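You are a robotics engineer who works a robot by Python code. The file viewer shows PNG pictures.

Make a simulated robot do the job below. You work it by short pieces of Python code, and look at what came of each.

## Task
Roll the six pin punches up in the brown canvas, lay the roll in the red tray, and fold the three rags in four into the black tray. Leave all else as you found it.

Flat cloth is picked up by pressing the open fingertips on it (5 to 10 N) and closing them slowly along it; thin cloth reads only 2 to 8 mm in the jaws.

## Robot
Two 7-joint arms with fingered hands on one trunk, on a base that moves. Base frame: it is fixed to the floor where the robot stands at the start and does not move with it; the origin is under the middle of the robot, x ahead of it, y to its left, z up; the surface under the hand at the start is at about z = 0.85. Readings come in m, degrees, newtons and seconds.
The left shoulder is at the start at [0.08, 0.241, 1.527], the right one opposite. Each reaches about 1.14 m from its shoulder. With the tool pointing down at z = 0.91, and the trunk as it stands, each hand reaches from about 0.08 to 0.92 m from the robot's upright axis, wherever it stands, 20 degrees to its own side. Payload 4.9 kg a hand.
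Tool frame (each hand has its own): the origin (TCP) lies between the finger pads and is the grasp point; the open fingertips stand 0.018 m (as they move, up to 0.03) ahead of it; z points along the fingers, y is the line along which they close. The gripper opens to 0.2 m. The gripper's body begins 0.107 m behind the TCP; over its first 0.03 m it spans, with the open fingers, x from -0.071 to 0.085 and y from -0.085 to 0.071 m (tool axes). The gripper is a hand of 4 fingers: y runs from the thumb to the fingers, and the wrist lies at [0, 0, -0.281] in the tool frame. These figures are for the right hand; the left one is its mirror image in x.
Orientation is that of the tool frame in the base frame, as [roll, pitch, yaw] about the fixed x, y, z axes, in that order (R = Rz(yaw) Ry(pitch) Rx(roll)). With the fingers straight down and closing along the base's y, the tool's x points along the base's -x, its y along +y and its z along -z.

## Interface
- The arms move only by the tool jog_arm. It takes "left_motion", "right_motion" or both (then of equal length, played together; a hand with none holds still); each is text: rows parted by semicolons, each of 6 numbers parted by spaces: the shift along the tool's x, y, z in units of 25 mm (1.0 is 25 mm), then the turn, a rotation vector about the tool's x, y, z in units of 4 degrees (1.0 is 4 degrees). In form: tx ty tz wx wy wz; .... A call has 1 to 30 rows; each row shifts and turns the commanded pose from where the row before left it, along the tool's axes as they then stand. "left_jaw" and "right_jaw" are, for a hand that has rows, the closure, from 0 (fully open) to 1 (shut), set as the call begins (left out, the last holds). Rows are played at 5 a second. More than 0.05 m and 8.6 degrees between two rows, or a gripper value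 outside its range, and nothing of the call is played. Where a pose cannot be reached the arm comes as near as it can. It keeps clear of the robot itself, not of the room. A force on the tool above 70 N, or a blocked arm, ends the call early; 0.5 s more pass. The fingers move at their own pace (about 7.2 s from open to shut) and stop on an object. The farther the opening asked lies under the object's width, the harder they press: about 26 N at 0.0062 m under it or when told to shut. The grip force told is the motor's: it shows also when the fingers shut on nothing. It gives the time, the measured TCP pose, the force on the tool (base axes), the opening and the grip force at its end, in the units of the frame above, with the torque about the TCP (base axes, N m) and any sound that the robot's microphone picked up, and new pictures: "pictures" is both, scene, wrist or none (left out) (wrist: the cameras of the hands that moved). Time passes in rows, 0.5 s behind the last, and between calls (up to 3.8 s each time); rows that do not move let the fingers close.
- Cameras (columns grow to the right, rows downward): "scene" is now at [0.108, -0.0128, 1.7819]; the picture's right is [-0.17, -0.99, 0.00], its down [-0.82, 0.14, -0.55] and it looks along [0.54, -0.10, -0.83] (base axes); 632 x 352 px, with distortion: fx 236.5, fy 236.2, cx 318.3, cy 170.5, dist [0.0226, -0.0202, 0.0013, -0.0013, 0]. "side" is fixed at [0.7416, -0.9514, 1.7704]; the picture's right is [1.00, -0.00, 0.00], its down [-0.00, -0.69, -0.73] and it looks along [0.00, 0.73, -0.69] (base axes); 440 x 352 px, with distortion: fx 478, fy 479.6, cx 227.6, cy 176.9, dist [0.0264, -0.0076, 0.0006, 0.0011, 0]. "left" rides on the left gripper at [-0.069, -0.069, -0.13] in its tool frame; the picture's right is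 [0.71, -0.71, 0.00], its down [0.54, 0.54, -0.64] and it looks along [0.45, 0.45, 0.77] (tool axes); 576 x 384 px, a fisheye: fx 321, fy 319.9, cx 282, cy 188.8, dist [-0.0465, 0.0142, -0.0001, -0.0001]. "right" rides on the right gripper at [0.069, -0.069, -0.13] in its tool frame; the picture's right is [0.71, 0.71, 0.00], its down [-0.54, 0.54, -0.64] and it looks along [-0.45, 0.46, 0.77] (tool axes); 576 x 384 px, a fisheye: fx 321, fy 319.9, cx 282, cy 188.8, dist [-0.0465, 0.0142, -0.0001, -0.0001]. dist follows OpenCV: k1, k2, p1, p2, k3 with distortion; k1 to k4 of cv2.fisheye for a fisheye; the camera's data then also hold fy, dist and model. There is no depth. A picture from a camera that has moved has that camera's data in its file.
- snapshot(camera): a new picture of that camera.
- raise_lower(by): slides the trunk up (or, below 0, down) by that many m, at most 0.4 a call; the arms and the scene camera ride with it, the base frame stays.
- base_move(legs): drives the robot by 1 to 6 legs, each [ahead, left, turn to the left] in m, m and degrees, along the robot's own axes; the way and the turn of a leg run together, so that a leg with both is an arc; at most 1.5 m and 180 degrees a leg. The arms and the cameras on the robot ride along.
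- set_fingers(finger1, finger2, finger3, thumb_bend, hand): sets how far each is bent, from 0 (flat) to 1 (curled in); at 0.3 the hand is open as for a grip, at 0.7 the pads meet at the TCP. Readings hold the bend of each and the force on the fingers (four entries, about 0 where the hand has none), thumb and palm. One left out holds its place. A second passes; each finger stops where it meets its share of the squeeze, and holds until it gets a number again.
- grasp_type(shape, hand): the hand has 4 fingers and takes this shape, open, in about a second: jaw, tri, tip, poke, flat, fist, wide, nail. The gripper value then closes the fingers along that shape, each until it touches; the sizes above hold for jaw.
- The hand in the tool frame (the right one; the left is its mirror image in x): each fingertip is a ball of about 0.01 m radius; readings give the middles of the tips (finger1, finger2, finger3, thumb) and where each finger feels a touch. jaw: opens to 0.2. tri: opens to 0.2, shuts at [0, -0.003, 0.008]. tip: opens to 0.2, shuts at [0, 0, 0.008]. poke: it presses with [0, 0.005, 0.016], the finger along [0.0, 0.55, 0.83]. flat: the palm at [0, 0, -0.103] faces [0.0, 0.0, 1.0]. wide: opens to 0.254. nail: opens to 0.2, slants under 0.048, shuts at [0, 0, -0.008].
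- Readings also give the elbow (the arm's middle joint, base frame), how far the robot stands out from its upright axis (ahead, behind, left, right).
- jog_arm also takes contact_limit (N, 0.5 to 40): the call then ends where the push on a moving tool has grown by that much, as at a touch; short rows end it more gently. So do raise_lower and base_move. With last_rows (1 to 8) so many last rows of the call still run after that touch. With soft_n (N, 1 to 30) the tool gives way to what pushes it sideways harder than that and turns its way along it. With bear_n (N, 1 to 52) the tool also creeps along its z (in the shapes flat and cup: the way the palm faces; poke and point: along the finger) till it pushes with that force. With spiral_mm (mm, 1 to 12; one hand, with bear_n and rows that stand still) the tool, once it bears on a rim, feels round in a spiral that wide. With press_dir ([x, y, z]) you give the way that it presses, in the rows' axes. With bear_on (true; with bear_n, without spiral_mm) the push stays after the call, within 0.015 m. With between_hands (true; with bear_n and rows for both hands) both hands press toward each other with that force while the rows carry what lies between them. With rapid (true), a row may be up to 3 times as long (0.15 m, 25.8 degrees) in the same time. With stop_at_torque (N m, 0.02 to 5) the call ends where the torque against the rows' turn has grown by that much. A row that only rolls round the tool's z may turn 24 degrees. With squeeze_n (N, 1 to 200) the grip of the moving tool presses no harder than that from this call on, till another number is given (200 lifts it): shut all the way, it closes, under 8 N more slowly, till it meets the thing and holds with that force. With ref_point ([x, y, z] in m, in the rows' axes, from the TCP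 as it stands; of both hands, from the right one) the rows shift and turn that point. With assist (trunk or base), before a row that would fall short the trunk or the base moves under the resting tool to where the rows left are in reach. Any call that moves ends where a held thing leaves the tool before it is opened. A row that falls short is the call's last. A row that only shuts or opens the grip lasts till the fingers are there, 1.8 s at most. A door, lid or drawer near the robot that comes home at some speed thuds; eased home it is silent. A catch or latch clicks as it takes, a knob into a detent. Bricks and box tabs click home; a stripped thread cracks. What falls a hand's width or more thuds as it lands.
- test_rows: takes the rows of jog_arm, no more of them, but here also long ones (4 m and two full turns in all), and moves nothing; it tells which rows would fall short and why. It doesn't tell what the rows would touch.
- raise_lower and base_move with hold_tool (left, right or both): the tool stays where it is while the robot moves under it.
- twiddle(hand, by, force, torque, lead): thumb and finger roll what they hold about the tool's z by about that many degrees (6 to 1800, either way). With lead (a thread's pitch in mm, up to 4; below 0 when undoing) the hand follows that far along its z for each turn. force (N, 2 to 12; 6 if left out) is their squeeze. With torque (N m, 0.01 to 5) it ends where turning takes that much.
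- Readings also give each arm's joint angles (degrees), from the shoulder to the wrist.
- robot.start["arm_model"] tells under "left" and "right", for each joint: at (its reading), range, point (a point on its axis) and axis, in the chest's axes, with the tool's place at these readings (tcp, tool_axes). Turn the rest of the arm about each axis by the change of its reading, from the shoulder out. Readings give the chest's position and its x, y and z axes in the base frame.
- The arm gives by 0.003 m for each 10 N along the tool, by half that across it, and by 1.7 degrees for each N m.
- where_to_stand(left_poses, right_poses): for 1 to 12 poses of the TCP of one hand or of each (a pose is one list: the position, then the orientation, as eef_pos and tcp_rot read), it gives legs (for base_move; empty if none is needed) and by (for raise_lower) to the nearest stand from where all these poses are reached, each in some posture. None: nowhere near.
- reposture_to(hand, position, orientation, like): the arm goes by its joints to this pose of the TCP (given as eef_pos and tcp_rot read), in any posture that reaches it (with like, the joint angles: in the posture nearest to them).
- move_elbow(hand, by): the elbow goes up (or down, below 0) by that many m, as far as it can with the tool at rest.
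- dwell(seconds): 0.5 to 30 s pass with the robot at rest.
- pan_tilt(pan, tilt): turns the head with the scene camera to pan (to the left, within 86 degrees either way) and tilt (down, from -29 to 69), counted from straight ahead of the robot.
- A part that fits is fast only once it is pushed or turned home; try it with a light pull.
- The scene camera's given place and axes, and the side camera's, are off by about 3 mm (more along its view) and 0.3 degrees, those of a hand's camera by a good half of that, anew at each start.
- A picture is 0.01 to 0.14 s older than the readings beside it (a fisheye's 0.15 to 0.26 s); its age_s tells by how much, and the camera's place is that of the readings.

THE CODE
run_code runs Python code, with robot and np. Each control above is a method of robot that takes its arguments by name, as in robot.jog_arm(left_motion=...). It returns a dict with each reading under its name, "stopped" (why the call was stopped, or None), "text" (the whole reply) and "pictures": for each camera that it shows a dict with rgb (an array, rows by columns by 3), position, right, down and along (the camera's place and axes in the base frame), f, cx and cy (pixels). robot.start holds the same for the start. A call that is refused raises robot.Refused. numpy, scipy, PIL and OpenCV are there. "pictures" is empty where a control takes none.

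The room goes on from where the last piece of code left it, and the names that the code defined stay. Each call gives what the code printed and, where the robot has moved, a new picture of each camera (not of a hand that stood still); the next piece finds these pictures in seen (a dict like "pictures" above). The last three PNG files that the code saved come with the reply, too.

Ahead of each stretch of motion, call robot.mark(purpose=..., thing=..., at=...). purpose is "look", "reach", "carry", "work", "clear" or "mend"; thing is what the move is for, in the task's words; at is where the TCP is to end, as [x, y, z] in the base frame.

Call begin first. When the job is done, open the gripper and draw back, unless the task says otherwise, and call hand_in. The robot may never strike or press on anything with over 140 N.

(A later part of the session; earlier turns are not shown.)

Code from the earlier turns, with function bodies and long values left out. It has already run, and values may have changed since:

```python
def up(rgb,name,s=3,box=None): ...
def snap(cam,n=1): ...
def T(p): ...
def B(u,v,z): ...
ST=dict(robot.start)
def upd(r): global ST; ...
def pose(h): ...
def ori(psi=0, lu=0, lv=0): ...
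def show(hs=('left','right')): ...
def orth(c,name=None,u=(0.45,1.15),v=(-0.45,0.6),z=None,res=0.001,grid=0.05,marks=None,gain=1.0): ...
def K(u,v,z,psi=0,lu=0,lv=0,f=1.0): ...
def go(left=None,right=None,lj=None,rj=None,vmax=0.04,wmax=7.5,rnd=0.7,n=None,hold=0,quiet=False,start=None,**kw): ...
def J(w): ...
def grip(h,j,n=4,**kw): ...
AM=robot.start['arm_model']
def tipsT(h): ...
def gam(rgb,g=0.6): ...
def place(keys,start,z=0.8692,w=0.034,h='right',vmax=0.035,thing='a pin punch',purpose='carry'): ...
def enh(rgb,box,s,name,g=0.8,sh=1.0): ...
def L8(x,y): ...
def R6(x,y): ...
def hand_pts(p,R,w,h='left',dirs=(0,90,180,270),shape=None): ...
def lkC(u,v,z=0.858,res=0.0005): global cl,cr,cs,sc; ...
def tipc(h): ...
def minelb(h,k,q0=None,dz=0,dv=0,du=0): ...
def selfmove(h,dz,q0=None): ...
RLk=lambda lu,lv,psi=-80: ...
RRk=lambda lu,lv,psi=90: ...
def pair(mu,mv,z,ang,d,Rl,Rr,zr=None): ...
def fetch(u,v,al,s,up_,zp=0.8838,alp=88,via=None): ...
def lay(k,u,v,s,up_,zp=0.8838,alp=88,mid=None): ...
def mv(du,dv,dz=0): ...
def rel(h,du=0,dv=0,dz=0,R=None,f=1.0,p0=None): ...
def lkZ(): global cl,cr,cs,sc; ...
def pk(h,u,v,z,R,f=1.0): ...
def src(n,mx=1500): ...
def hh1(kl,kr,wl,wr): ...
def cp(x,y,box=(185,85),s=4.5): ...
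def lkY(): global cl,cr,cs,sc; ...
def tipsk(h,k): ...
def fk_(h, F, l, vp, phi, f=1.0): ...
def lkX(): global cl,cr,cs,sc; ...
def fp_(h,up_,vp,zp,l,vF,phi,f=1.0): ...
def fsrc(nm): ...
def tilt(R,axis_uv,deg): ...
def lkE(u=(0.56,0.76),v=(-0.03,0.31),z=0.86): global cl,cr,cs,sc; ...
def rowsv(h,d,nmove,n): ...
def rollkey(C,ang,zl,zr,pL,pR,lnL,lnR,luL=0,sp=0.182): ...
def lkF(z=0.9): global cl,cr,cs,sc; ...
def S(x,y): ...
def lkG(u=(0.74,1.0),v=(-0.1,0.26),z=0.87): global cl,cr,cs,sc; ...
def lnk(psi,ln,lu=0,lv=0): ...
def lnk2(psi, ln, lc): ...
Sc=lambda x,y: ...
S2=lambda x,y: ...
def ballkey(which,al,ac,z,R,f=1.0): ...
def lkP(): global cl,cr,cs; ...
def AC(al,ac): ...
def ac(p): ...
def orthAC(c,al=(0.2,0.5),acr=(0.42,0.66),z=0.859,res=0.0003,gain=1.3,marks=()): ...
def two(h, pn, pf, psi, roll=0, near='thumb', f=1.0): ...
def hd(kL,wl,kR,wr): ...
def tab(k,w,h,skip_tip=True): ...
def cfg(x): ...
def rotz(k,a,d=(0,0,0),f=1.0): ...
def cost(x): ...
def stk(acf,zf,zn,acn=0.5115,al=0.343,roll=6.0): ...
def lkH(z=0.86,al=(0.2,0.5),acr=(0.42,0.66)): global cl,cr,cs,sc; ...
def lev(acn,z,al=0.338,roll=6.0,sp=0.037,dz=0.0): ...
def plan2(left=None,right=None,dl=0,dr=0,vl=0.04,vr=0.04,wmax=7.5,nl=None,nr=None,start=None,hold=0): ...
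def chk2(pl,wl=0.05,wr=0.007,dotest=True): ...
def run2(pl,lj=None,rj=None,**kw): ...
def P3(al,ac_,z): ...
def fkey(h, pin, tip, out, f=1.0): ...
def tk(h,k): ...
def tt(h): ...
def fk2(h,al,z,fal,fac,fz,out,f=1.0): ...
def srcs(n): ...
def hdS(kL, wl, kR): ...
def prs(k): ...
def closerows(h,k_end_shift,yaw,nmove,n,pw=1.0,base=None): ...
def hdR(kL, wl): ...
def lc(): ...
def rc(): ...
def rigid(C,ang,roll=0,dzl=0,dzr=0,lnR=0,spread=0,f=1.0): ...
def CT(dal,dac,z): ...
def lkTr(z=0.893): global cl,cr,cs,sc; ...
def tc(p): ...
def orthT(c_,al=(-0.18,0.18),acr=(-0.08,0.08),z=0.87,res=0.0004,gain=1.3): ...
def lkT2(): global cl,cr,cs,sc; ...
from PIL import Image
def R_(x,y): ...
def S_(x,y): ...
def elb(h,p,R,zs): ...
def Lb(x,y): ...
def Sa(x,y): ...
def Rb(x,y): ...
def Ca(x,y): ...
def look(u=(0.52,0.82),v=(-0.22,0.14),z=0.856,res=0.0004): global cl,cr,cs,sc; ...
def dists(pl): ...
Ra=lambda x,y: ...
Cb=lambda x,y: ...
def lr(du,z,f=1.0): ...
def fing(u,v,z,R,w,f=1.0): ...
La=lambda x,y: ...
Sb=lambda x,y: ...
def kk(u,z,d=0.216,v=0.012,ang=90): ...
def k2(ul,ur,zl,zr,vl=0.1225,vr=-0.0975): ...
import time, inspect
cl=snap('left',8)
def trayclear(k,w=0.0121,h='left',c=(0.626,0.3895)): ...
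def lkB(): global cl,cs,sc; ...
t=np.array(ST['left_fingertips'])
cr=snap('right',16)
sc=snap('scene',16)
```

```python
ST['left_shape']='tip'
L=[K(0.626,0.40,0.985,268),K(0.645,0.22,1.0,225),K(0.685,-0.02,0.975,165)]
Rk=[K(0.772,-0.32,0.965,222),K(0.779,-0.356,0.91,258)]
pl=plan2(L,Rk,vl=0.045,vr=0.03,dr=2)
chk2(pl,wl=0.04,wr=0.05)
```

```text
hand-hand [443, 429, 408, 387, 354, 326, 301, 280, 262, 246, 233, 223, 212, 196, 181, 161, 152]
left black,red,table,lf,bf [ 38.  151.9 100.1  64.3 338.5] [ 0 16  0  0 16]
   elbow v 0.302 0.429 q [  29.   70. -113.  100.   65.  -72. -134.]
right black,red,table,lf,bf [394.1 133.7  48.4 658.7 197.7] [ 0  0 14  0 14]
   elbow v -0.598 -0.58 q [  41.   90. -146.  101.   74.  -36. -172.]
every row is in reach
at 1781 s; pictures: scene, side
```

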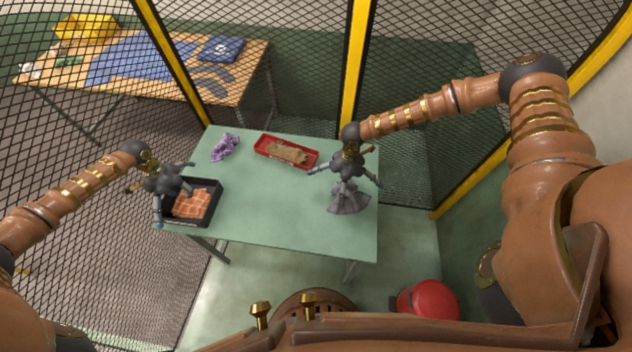

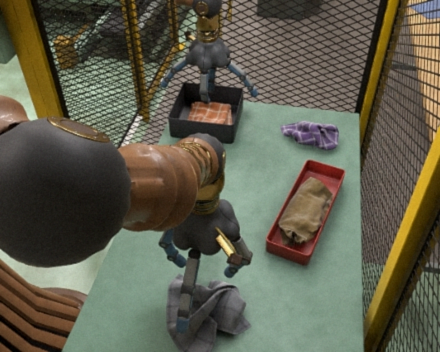

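```python
print(AM['right']['range'])
robot.mark(purpose='reach',thing='grey rag',at=[float(x) for x in B(0.779,-0.356,0.868)])
r=run2(pl,lj=J(0.04),rj=J(0.04))
print(ST['left_shape'],ST['left_fingertips'],ST['right_fingertips'])
look(u=(0.62,0.90),v=(-0.44,-0.14),z=0.853,res=0.00032)
```

```text
[[-107.0, 107.0], [-66.0, 124.0], [-147.0, 147.0], [2.0, 147.0], [-164.0, 164.0], [-115.0, 115.0], [-172.0, 172.0]]
t 1785.0 stopped None
left uvz [ 0.6845 -0.0211  0.9755] psi,lu,lv [165.    0.    0.1] F [-0.3, -0.8, 0.0] w 0.0389 grip 0.1 ff [0.0, 0.1, 0.1, 0.0, 0.1, 0.0] 
    elbow [0.4632 0.3037 1.4   ] q [29.4, 70.2, -113.5, 101.4, 64.6, -72.3, -133.0]
right uvz [ 0.7789 -0.3572  0.9097] psi,lu,lv [-101.9    0.2   -0. ] F [1.0, 0.5, -2.3] w 0.0389 grip 0.1 ff [0.0, 0.0, 0.0, 0.0, 0.1, 0.0] 
    elbow [ 0.7175 -0.6034  1.524 ] q [43.5, 88.7, -143.5, 102.2, 72.0, -38.6, -171.9]
    err left [-0.0005 -0.0011  0.0005] 0.1 rows 17
    err right [-0.0001 -0.0012 -0.0003] 0.22 rows 17
    ['stops so far: 1']
tip [[-0.1464, -0.0001, -0.0128], [-0.0006, 0.03, 0.0084], [0.1426, 0.0002, -0.0105], [-0.0005, -0.0308, 0.008]] [[0.1459, -0.0001, -0.0136], [-0.0007, 0.0286, 0.0081], [-0.146, -0.0001, -0.0132], [-0.0003, -0.0294, 0.0085]]
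at 1785 s; pictures: scene, right, left, side, a.png, b.png, c.png
```

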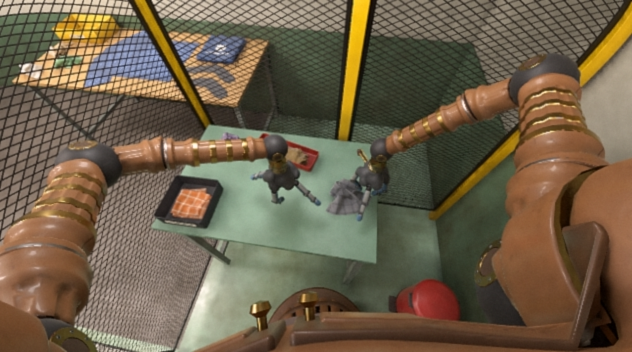

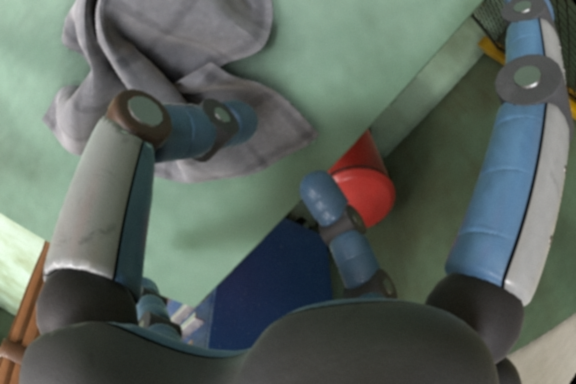

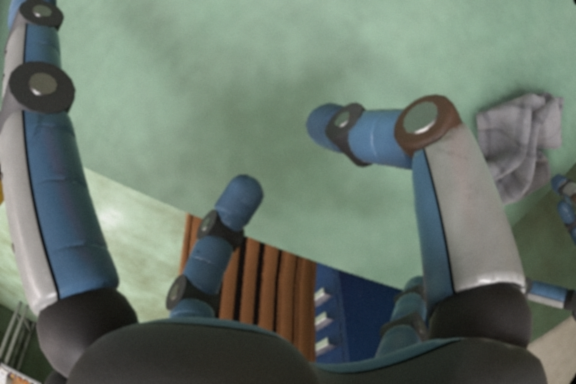

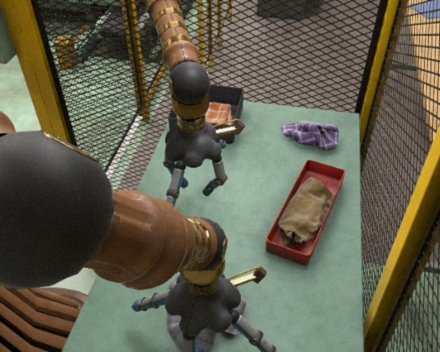

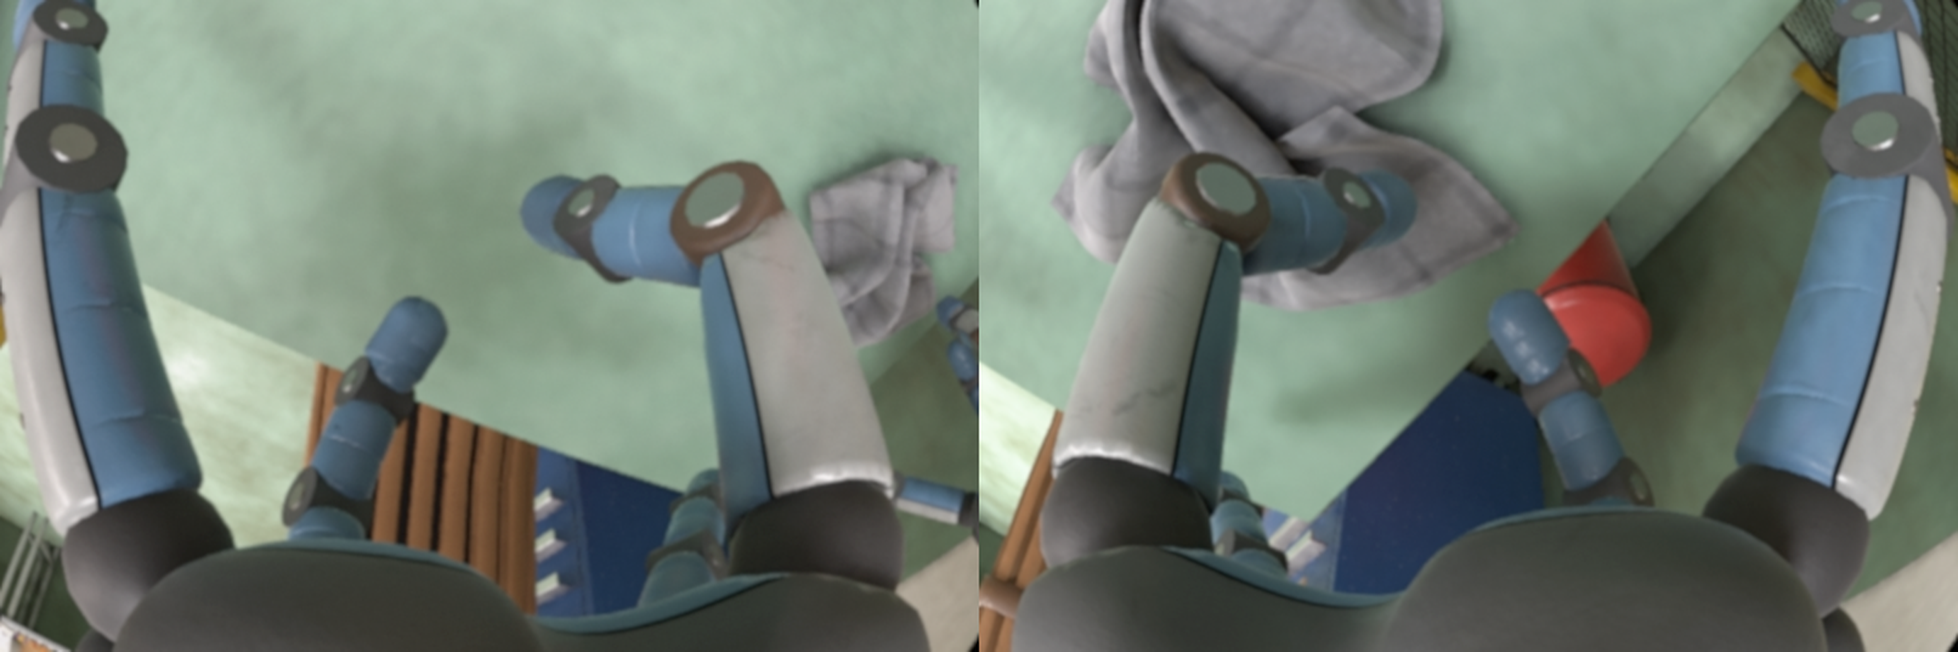

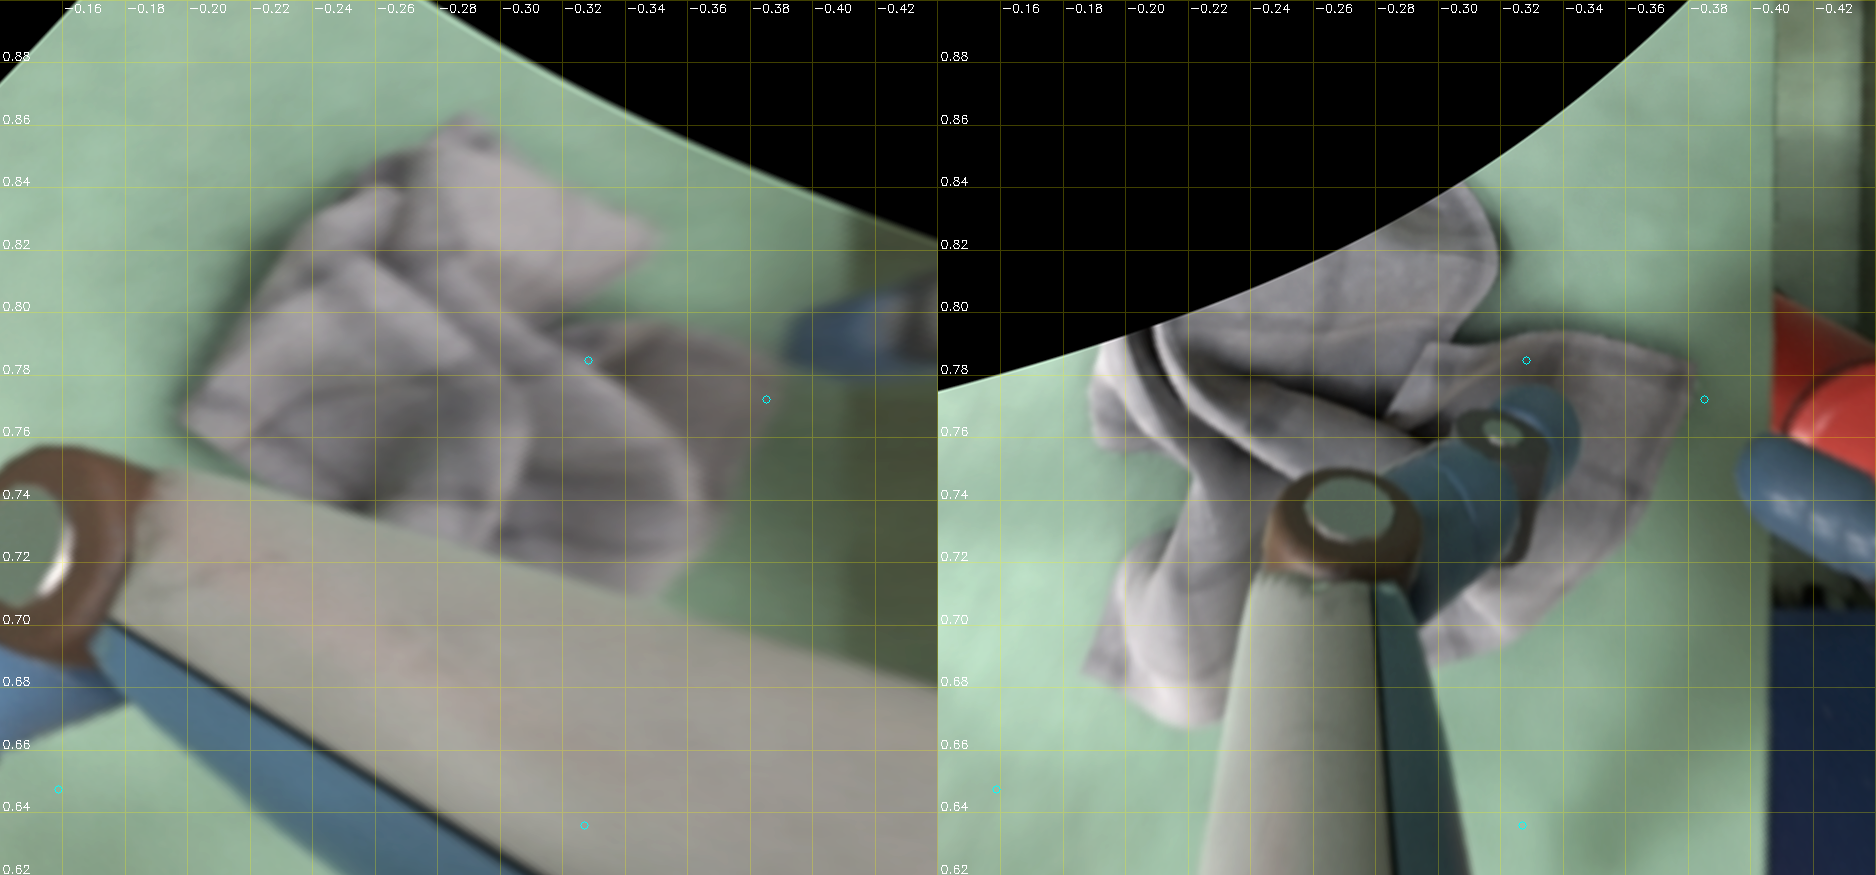

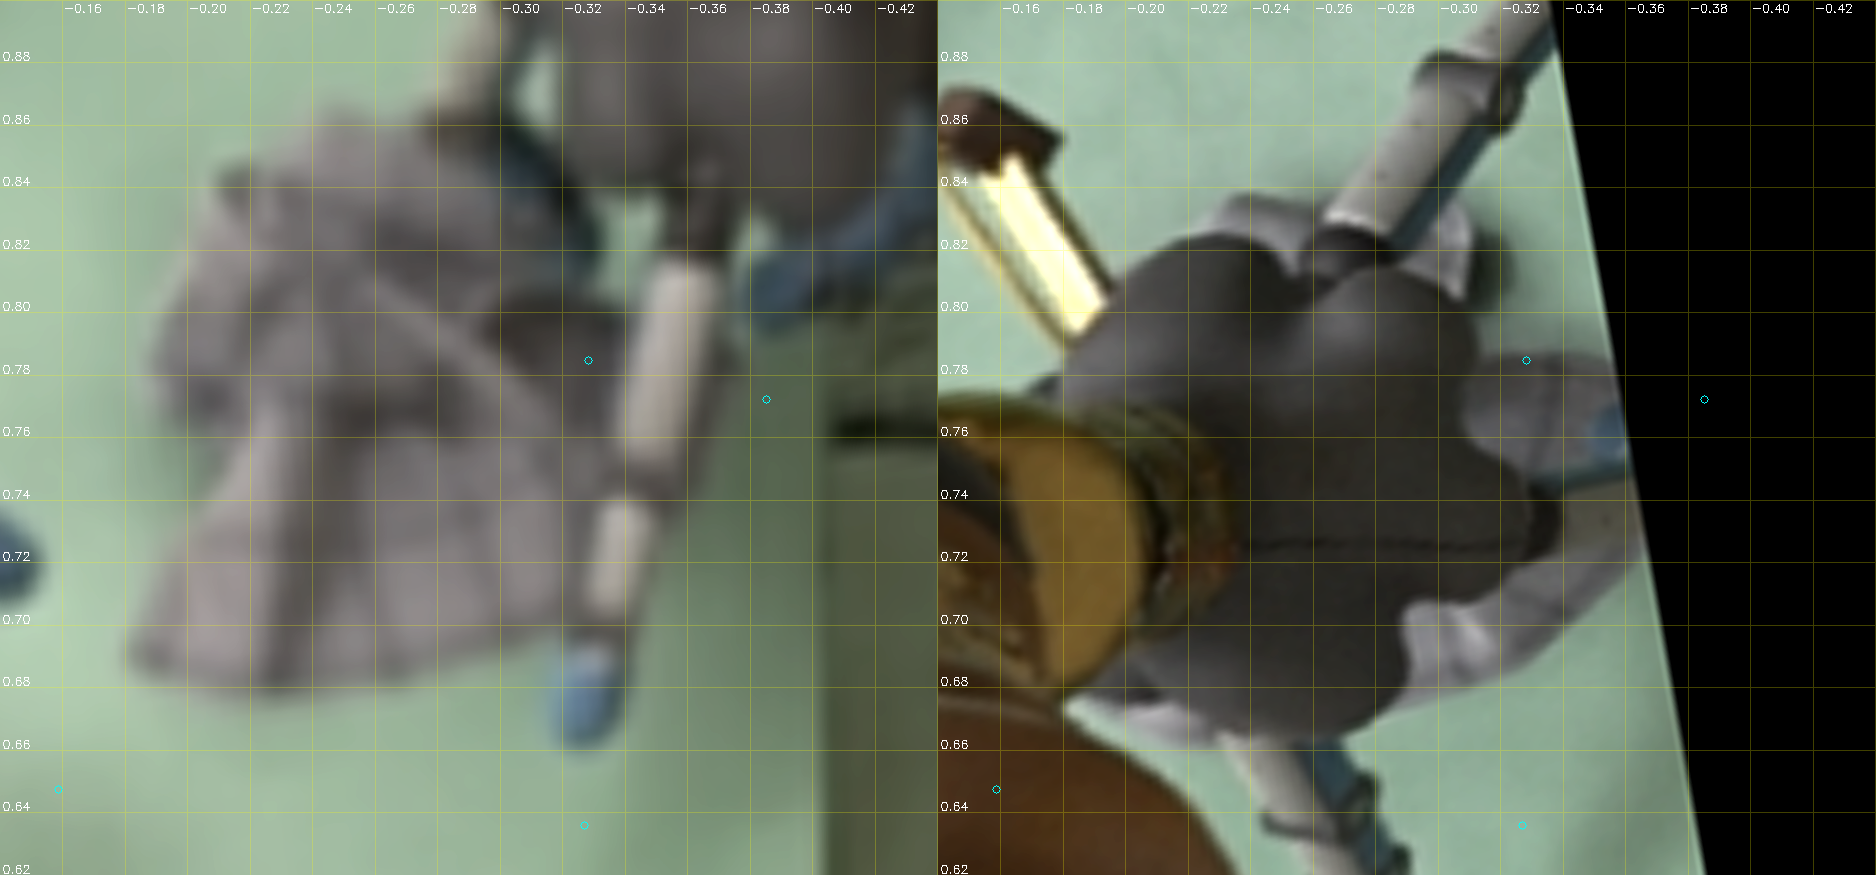

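```python
Rg=ori(258)
k1=fing(0.7665,-0.369,0.885,Rg,0.039);k2_=fing(0.7665,-0.369,0.8597,Rg,0.039,0.4)
robot.mark(purpose='reach',thing='grey rag',at=[float(x) for x in k2_[0]])
r=go(right=[k1,k2_],vmax=0.02,hold=1)
print(tipsT('right'))
cr=snap('right',8);up(gam(cr['rgb'],0.8),'a.png',2.4)
Image.fromarray(orth(cr,None,u=(0.68,0.86),v=(-0.42,-0.24),z=0.853,res=0.00025,gain=1.3,grid=0.02,marks=tipsT('right'))).save('b.png')
```

```text
t 1787.1 stopped None
right uvz [ 0.7728 -0.3394  0.8697] psi,lu,lv [-101.9   -0.2   -0.4] F [2.9, 1.0, 5.3] w 0.0393 grip 0.0 ff [0.1, 0.1, 0.1, 0.0, 0.0, 0.0] 
    elbow [ 0.7185 -0.587   1.485 ] q [41.5, 83.7, -144.0, 98.0, 68.7, -38.2, -169.8]
    err right [0.0002 0.0008 0.002 ] 0.42 rows 8
    ["right joints allow a turn about the tool's z of: [360.0, 0.0]", 'stops so far: 1']
[array([ 0.9156, -0.3695,  0.8836]), array([ 0.7663, -0.3672,  0.8614]), array([ 0.63  , -0.3093,  0.8826]), array([ 0.7786, -0.3105,  0.8614])]
at 1787 s; pictures: scene, right, side, a.png, b.png
```

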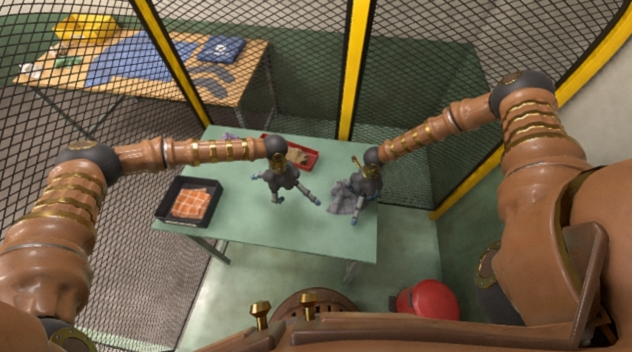

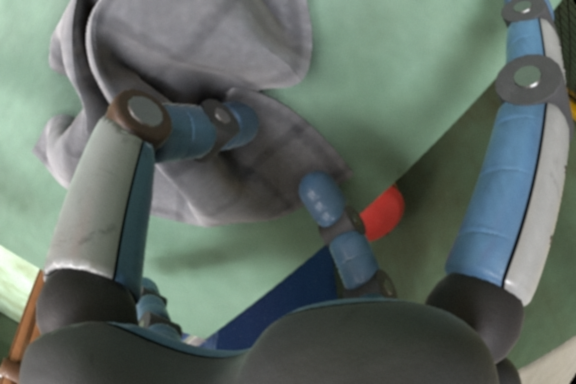

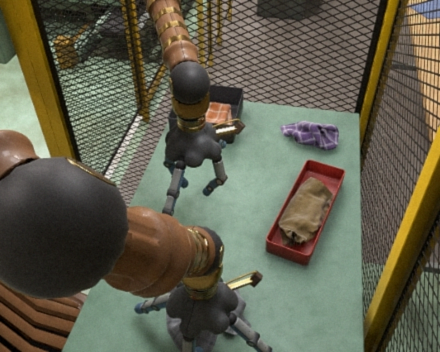

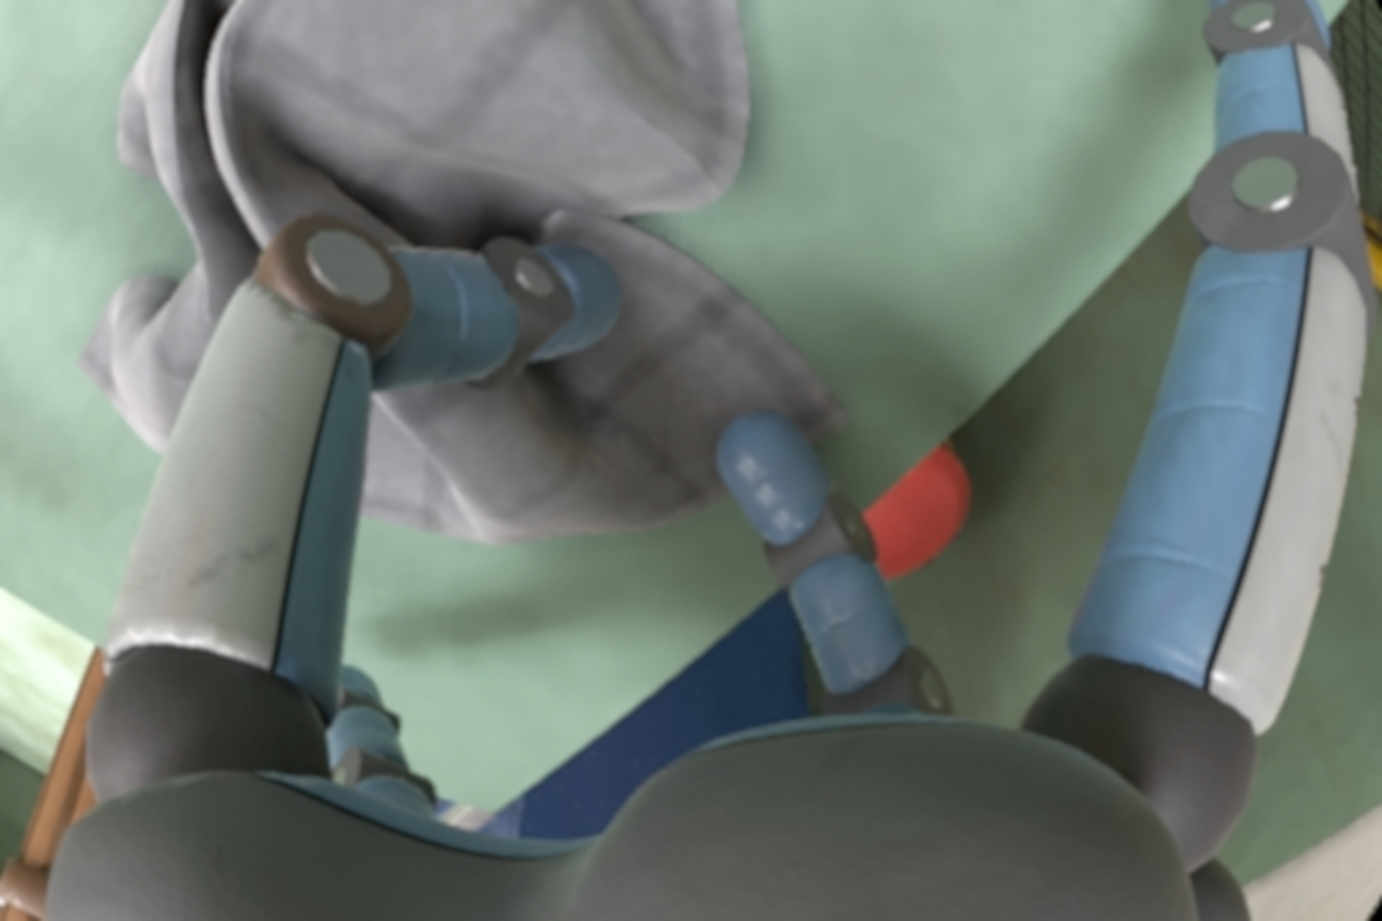

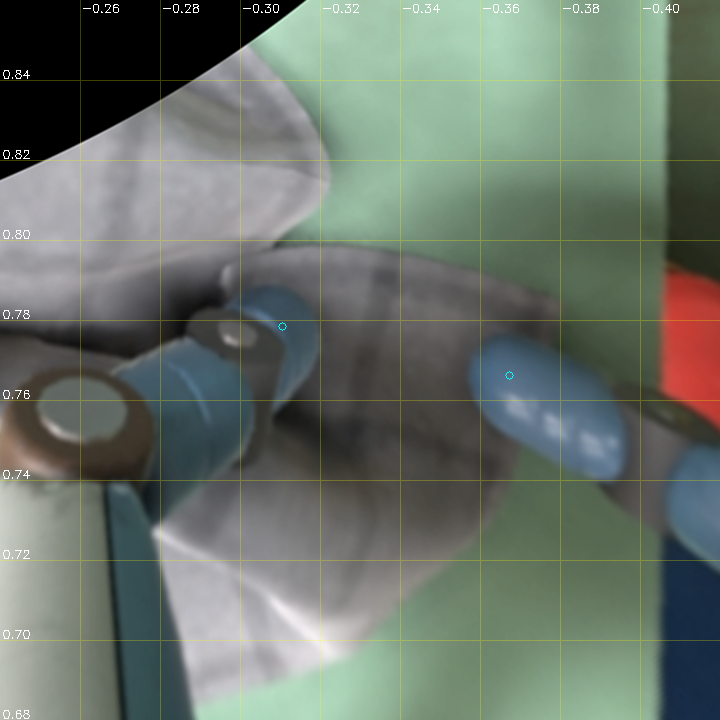

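```python
robot.mark(purpose='work',thing='grey rag',at=[float(x) for x in pose('right')[0]])
r=grip('right',1.0,10,bear_n=8)
def gap(h):
    t=np.array(ST[h+'_fingertips']);return round(float(np.linalg.norm(t[1]-t[3])),4)
print('gap',gap('right'))
cr=snap('right',8);up(gam(cr['rgb'],0.8),'a.png',2.4)
```

```text
t 1790.8 stopped None
right uvz [ 0.7731 -0.3396  0.8693] psi,lu,lv [-101.9   -0.2   -0.3] F [0.6, 0.8, 7.3] w 0.001 grip 25.9 ff [0.1, 1.7, 0.0, 0.0, 0.0, 0.0] 
    elbow [ 0.7184 -0.586   1.484 ] q [41.4, 83.7, -144.0, 97.8, 68.8, -38.4, -169.8]
   tips [[0.1154, 0.0, 0.007], [-0.0002, 0.0089, 0.0082], [-0.1158, -0.001, 0.0066], [0.0001, -0.0096, 0.0073]]
gap 0.0185
at 1791 s; pictures: scene, right, side, a.png
```

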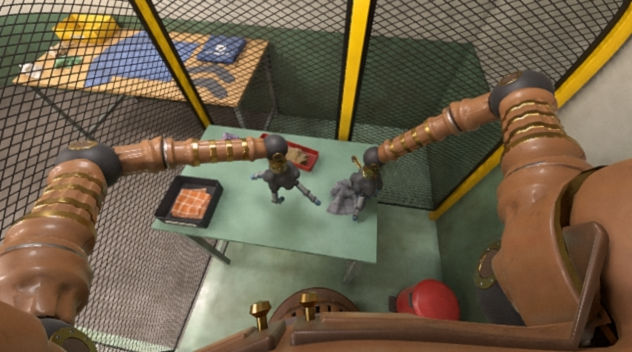

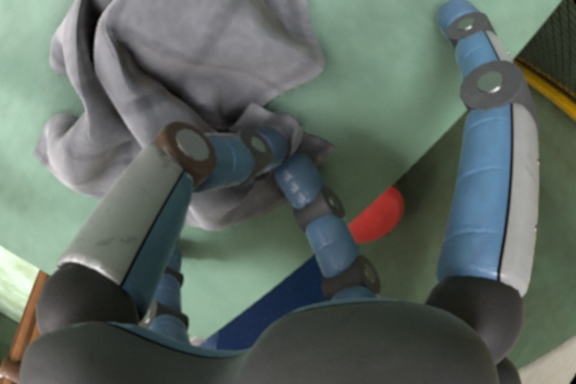

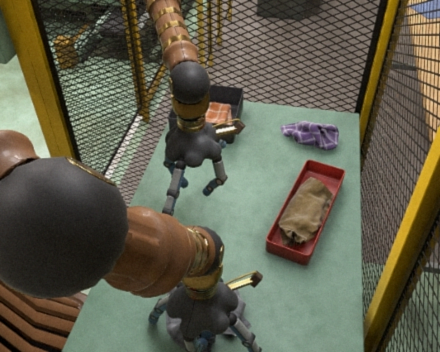

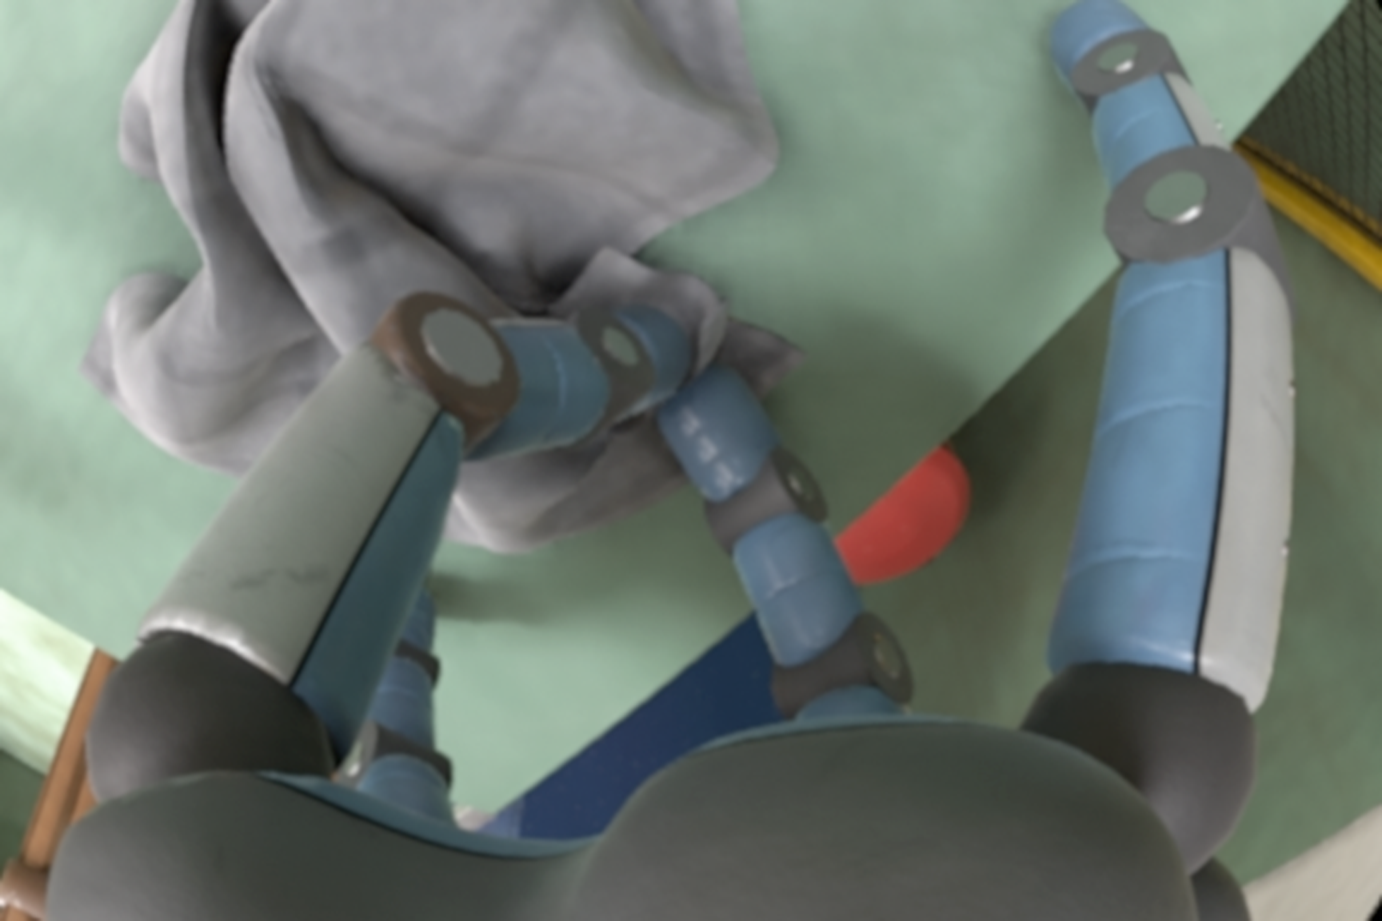

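```python
pR=T(pose('right')[0])
Rk=[K(pR[0],pR[1],0.89,256,f=0.6),K(0.765,-0.365,0.915,220),K(0.742,-0.405,0.922,172)]
L=[K(0.70,-0.12,0.955,162),K(0.709,-0.205,0.915,158)]
pl=plan2(L,Rk,vl=0.03,vr=0.025,dl=7)
chk2(pl,wl=0.04,wr=0.005)
print('final',hd(K(0.712,-0.213,0.868,158),0.005,K(0.742,-0.405,0.922,172),0.005),hd(K(0.712,-0.213,0.868,158),0.04,K(0.742,-0.405,0.922,172),0.005))
```

```text
hand-hand [144, 139, 130, 120, 111, 102, 94, 82, 65, 54, 51, 56, 61, 39, 21, 11]
left black,red,table,lf,bf [170.9  96.5  56.5 434.6 309.2] [ 0 15 15  0 15]
   elbow v 0.136 0.302 q [   4.   63. -108.   82.   64.  -70. -134.]
right black,red,table,lf,bf [523.1 192.    5.3 799.1 203.9] [ 9 14  0  9  0]
   elbow v -0.714 -0.585 q [  62.   80. -133.  108.   62.  -54.  -94.]
every row is in reach
final 0.0024800501982487066 0.001619479777830498
at 1791 s; pictures: scene, side
```

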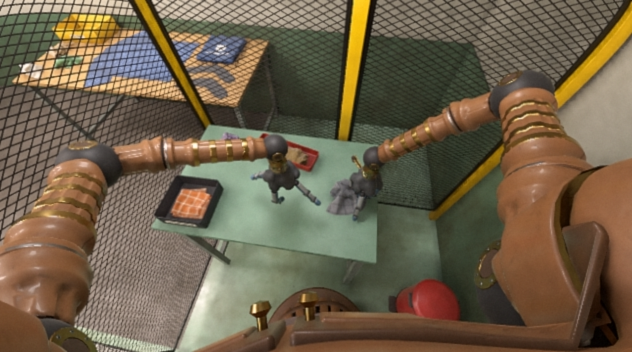

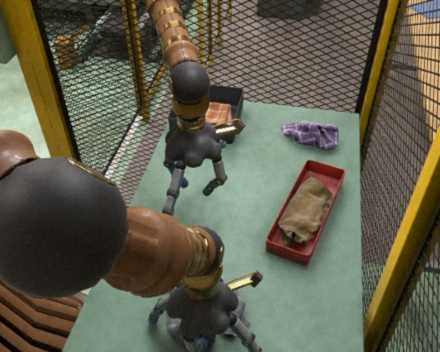

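```python
for (u,v) in [(0.742,-0.405),(0.76,-0.40),(0.775,-0.39),(0.73,-0.42)]:
    for ps in (150,160,170,210,225):
        kr=K(u,v,0.915,ps)
        print(u,v,ps,[int(1000*hd(K(0.712,-0.213,z,158),w,kr,0.005)) for z,w in((0.915,0.04),(0.868,0.04),(0.868,0.005))])
```

```text
0.742 -0.405 150 [28, 33, 41]
0.742 -0.405 160 [19, 11, 18]
0.742 -0.405 170 [5, 0, 3]
0.742 -0.405 210 [-8, -19, -19]
0.742 -0.405 225 [-15, -14, -14]
0.76 -0.4 150 [35, 44, 53]
0.76 -0.4 160 [26, 20, 28]
0.76 -0.4 170 [7, -1, 5]
0.76 -0.4 210 [7, -9, -9]
0.76 -0.4 225 [-15, -12, -12]
0.775 -0.39 150 [42, 52, 53]
0.775 -0.39 160 [29, 29, 37]
0.775 -0.39 170 [11, 4, 12]
0.775 -0.39 210 [21, 3, 3]
0.775 -0.39 225 [0, -19, -19]
0.73 -0.42 150 [33, 38, 45]
0.73 -0.42 160 [28, 21, 26]
0.73 -0.42 170 [20, 19, 19]
0.73 -0.42 210 [-19, -17, -17]
0.73 -0.42 225 [-15, -3, -3]
at 1791 s; pictures: none, as the robot has not moved
```

```python
Rk=[K(pR[0],pR[1],0.89,254,f=0.6),K(0.772,-0.365,0.912,215),K(0.77,-0.395,0.915,157)]
L=[K(0.70,-0.12,0.955,162),K(0.709,-0.205,0.915,158)]
pl=plan2(L,Rk,vl=0.03,vr=0.025,dl=9)
chk2(pl,wl=0.04,wr=0.005)
robot.mark(purpose='reach',thing='grey rag',at=[float(x) for x in B(0.712,-0.213,0.868)])
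r=run2(pl)
print('gap',gap('right'))
look(u=(0.62,0.90),v=(-0.44,-0.14),z=0.853,res=0.00032)
```

```text
hand-hand [144, 136, 126, 116, 107, 98, 93, 93, 98, 101, 102, 105, 112, 99, 79, 63, 51, 43]
left black,red,table,lf,bf [170.9  96.5  56.5 434.6 309.2] [ 0 17 17  0 17]
   elbow v 0.136 0.302 q [   4.   63. -108.   82.   64.  -70. -134.]
right black,red,table,lf,bf [513.2 160.9   5.5 788.9 204.2] [ 9 13  0 10  0]
   elbow v -0.702 -0.586 q [  60.   78. -131.  104.   64.  -55.  -83.]
every row is in reach
t 1795.5 stopped None
left uvz [ 0.709  -0.2042  0.9147] psi,lu,lv [158.    0.1  -0.4] F [-0.2, -1.5, 0.0] w 0.0389 grip 0.0 ff [0.1, 0.0, 0.0, 0.1, 0.0, 0.0] 
    elbow [0.5315 0.1403 1.352 ] q [4.7, 63.0, -108.1, 82.9, 63.6, -70.9, -132.9]
right uvz [ 0.7696 -0.3962  0.9121] psi,lu,lv [157.    0.2   0.5] F [1.2, 1.7, 0.4] w 0.001 grip 25.4 ff [0.0, 0.0, 0.0, 0.0, 0.0, 0.0] 
    elbow [ 0.6103 -0.7185  1.402 ] q [65.6, 71.6, -125.6, 104.5, 59.8, -63.4, -86.5]
    err left [ 0.      0.0008 -0.0003] 0.36 rows 18
    err right [-0.0004 -0.0012 -0.0029] 0.5 rows 18
    ['stops so far: 1']
gap 0.0173
at 1796 s; pictures: scene, right, left, side, a.png, b.png, c.png
```

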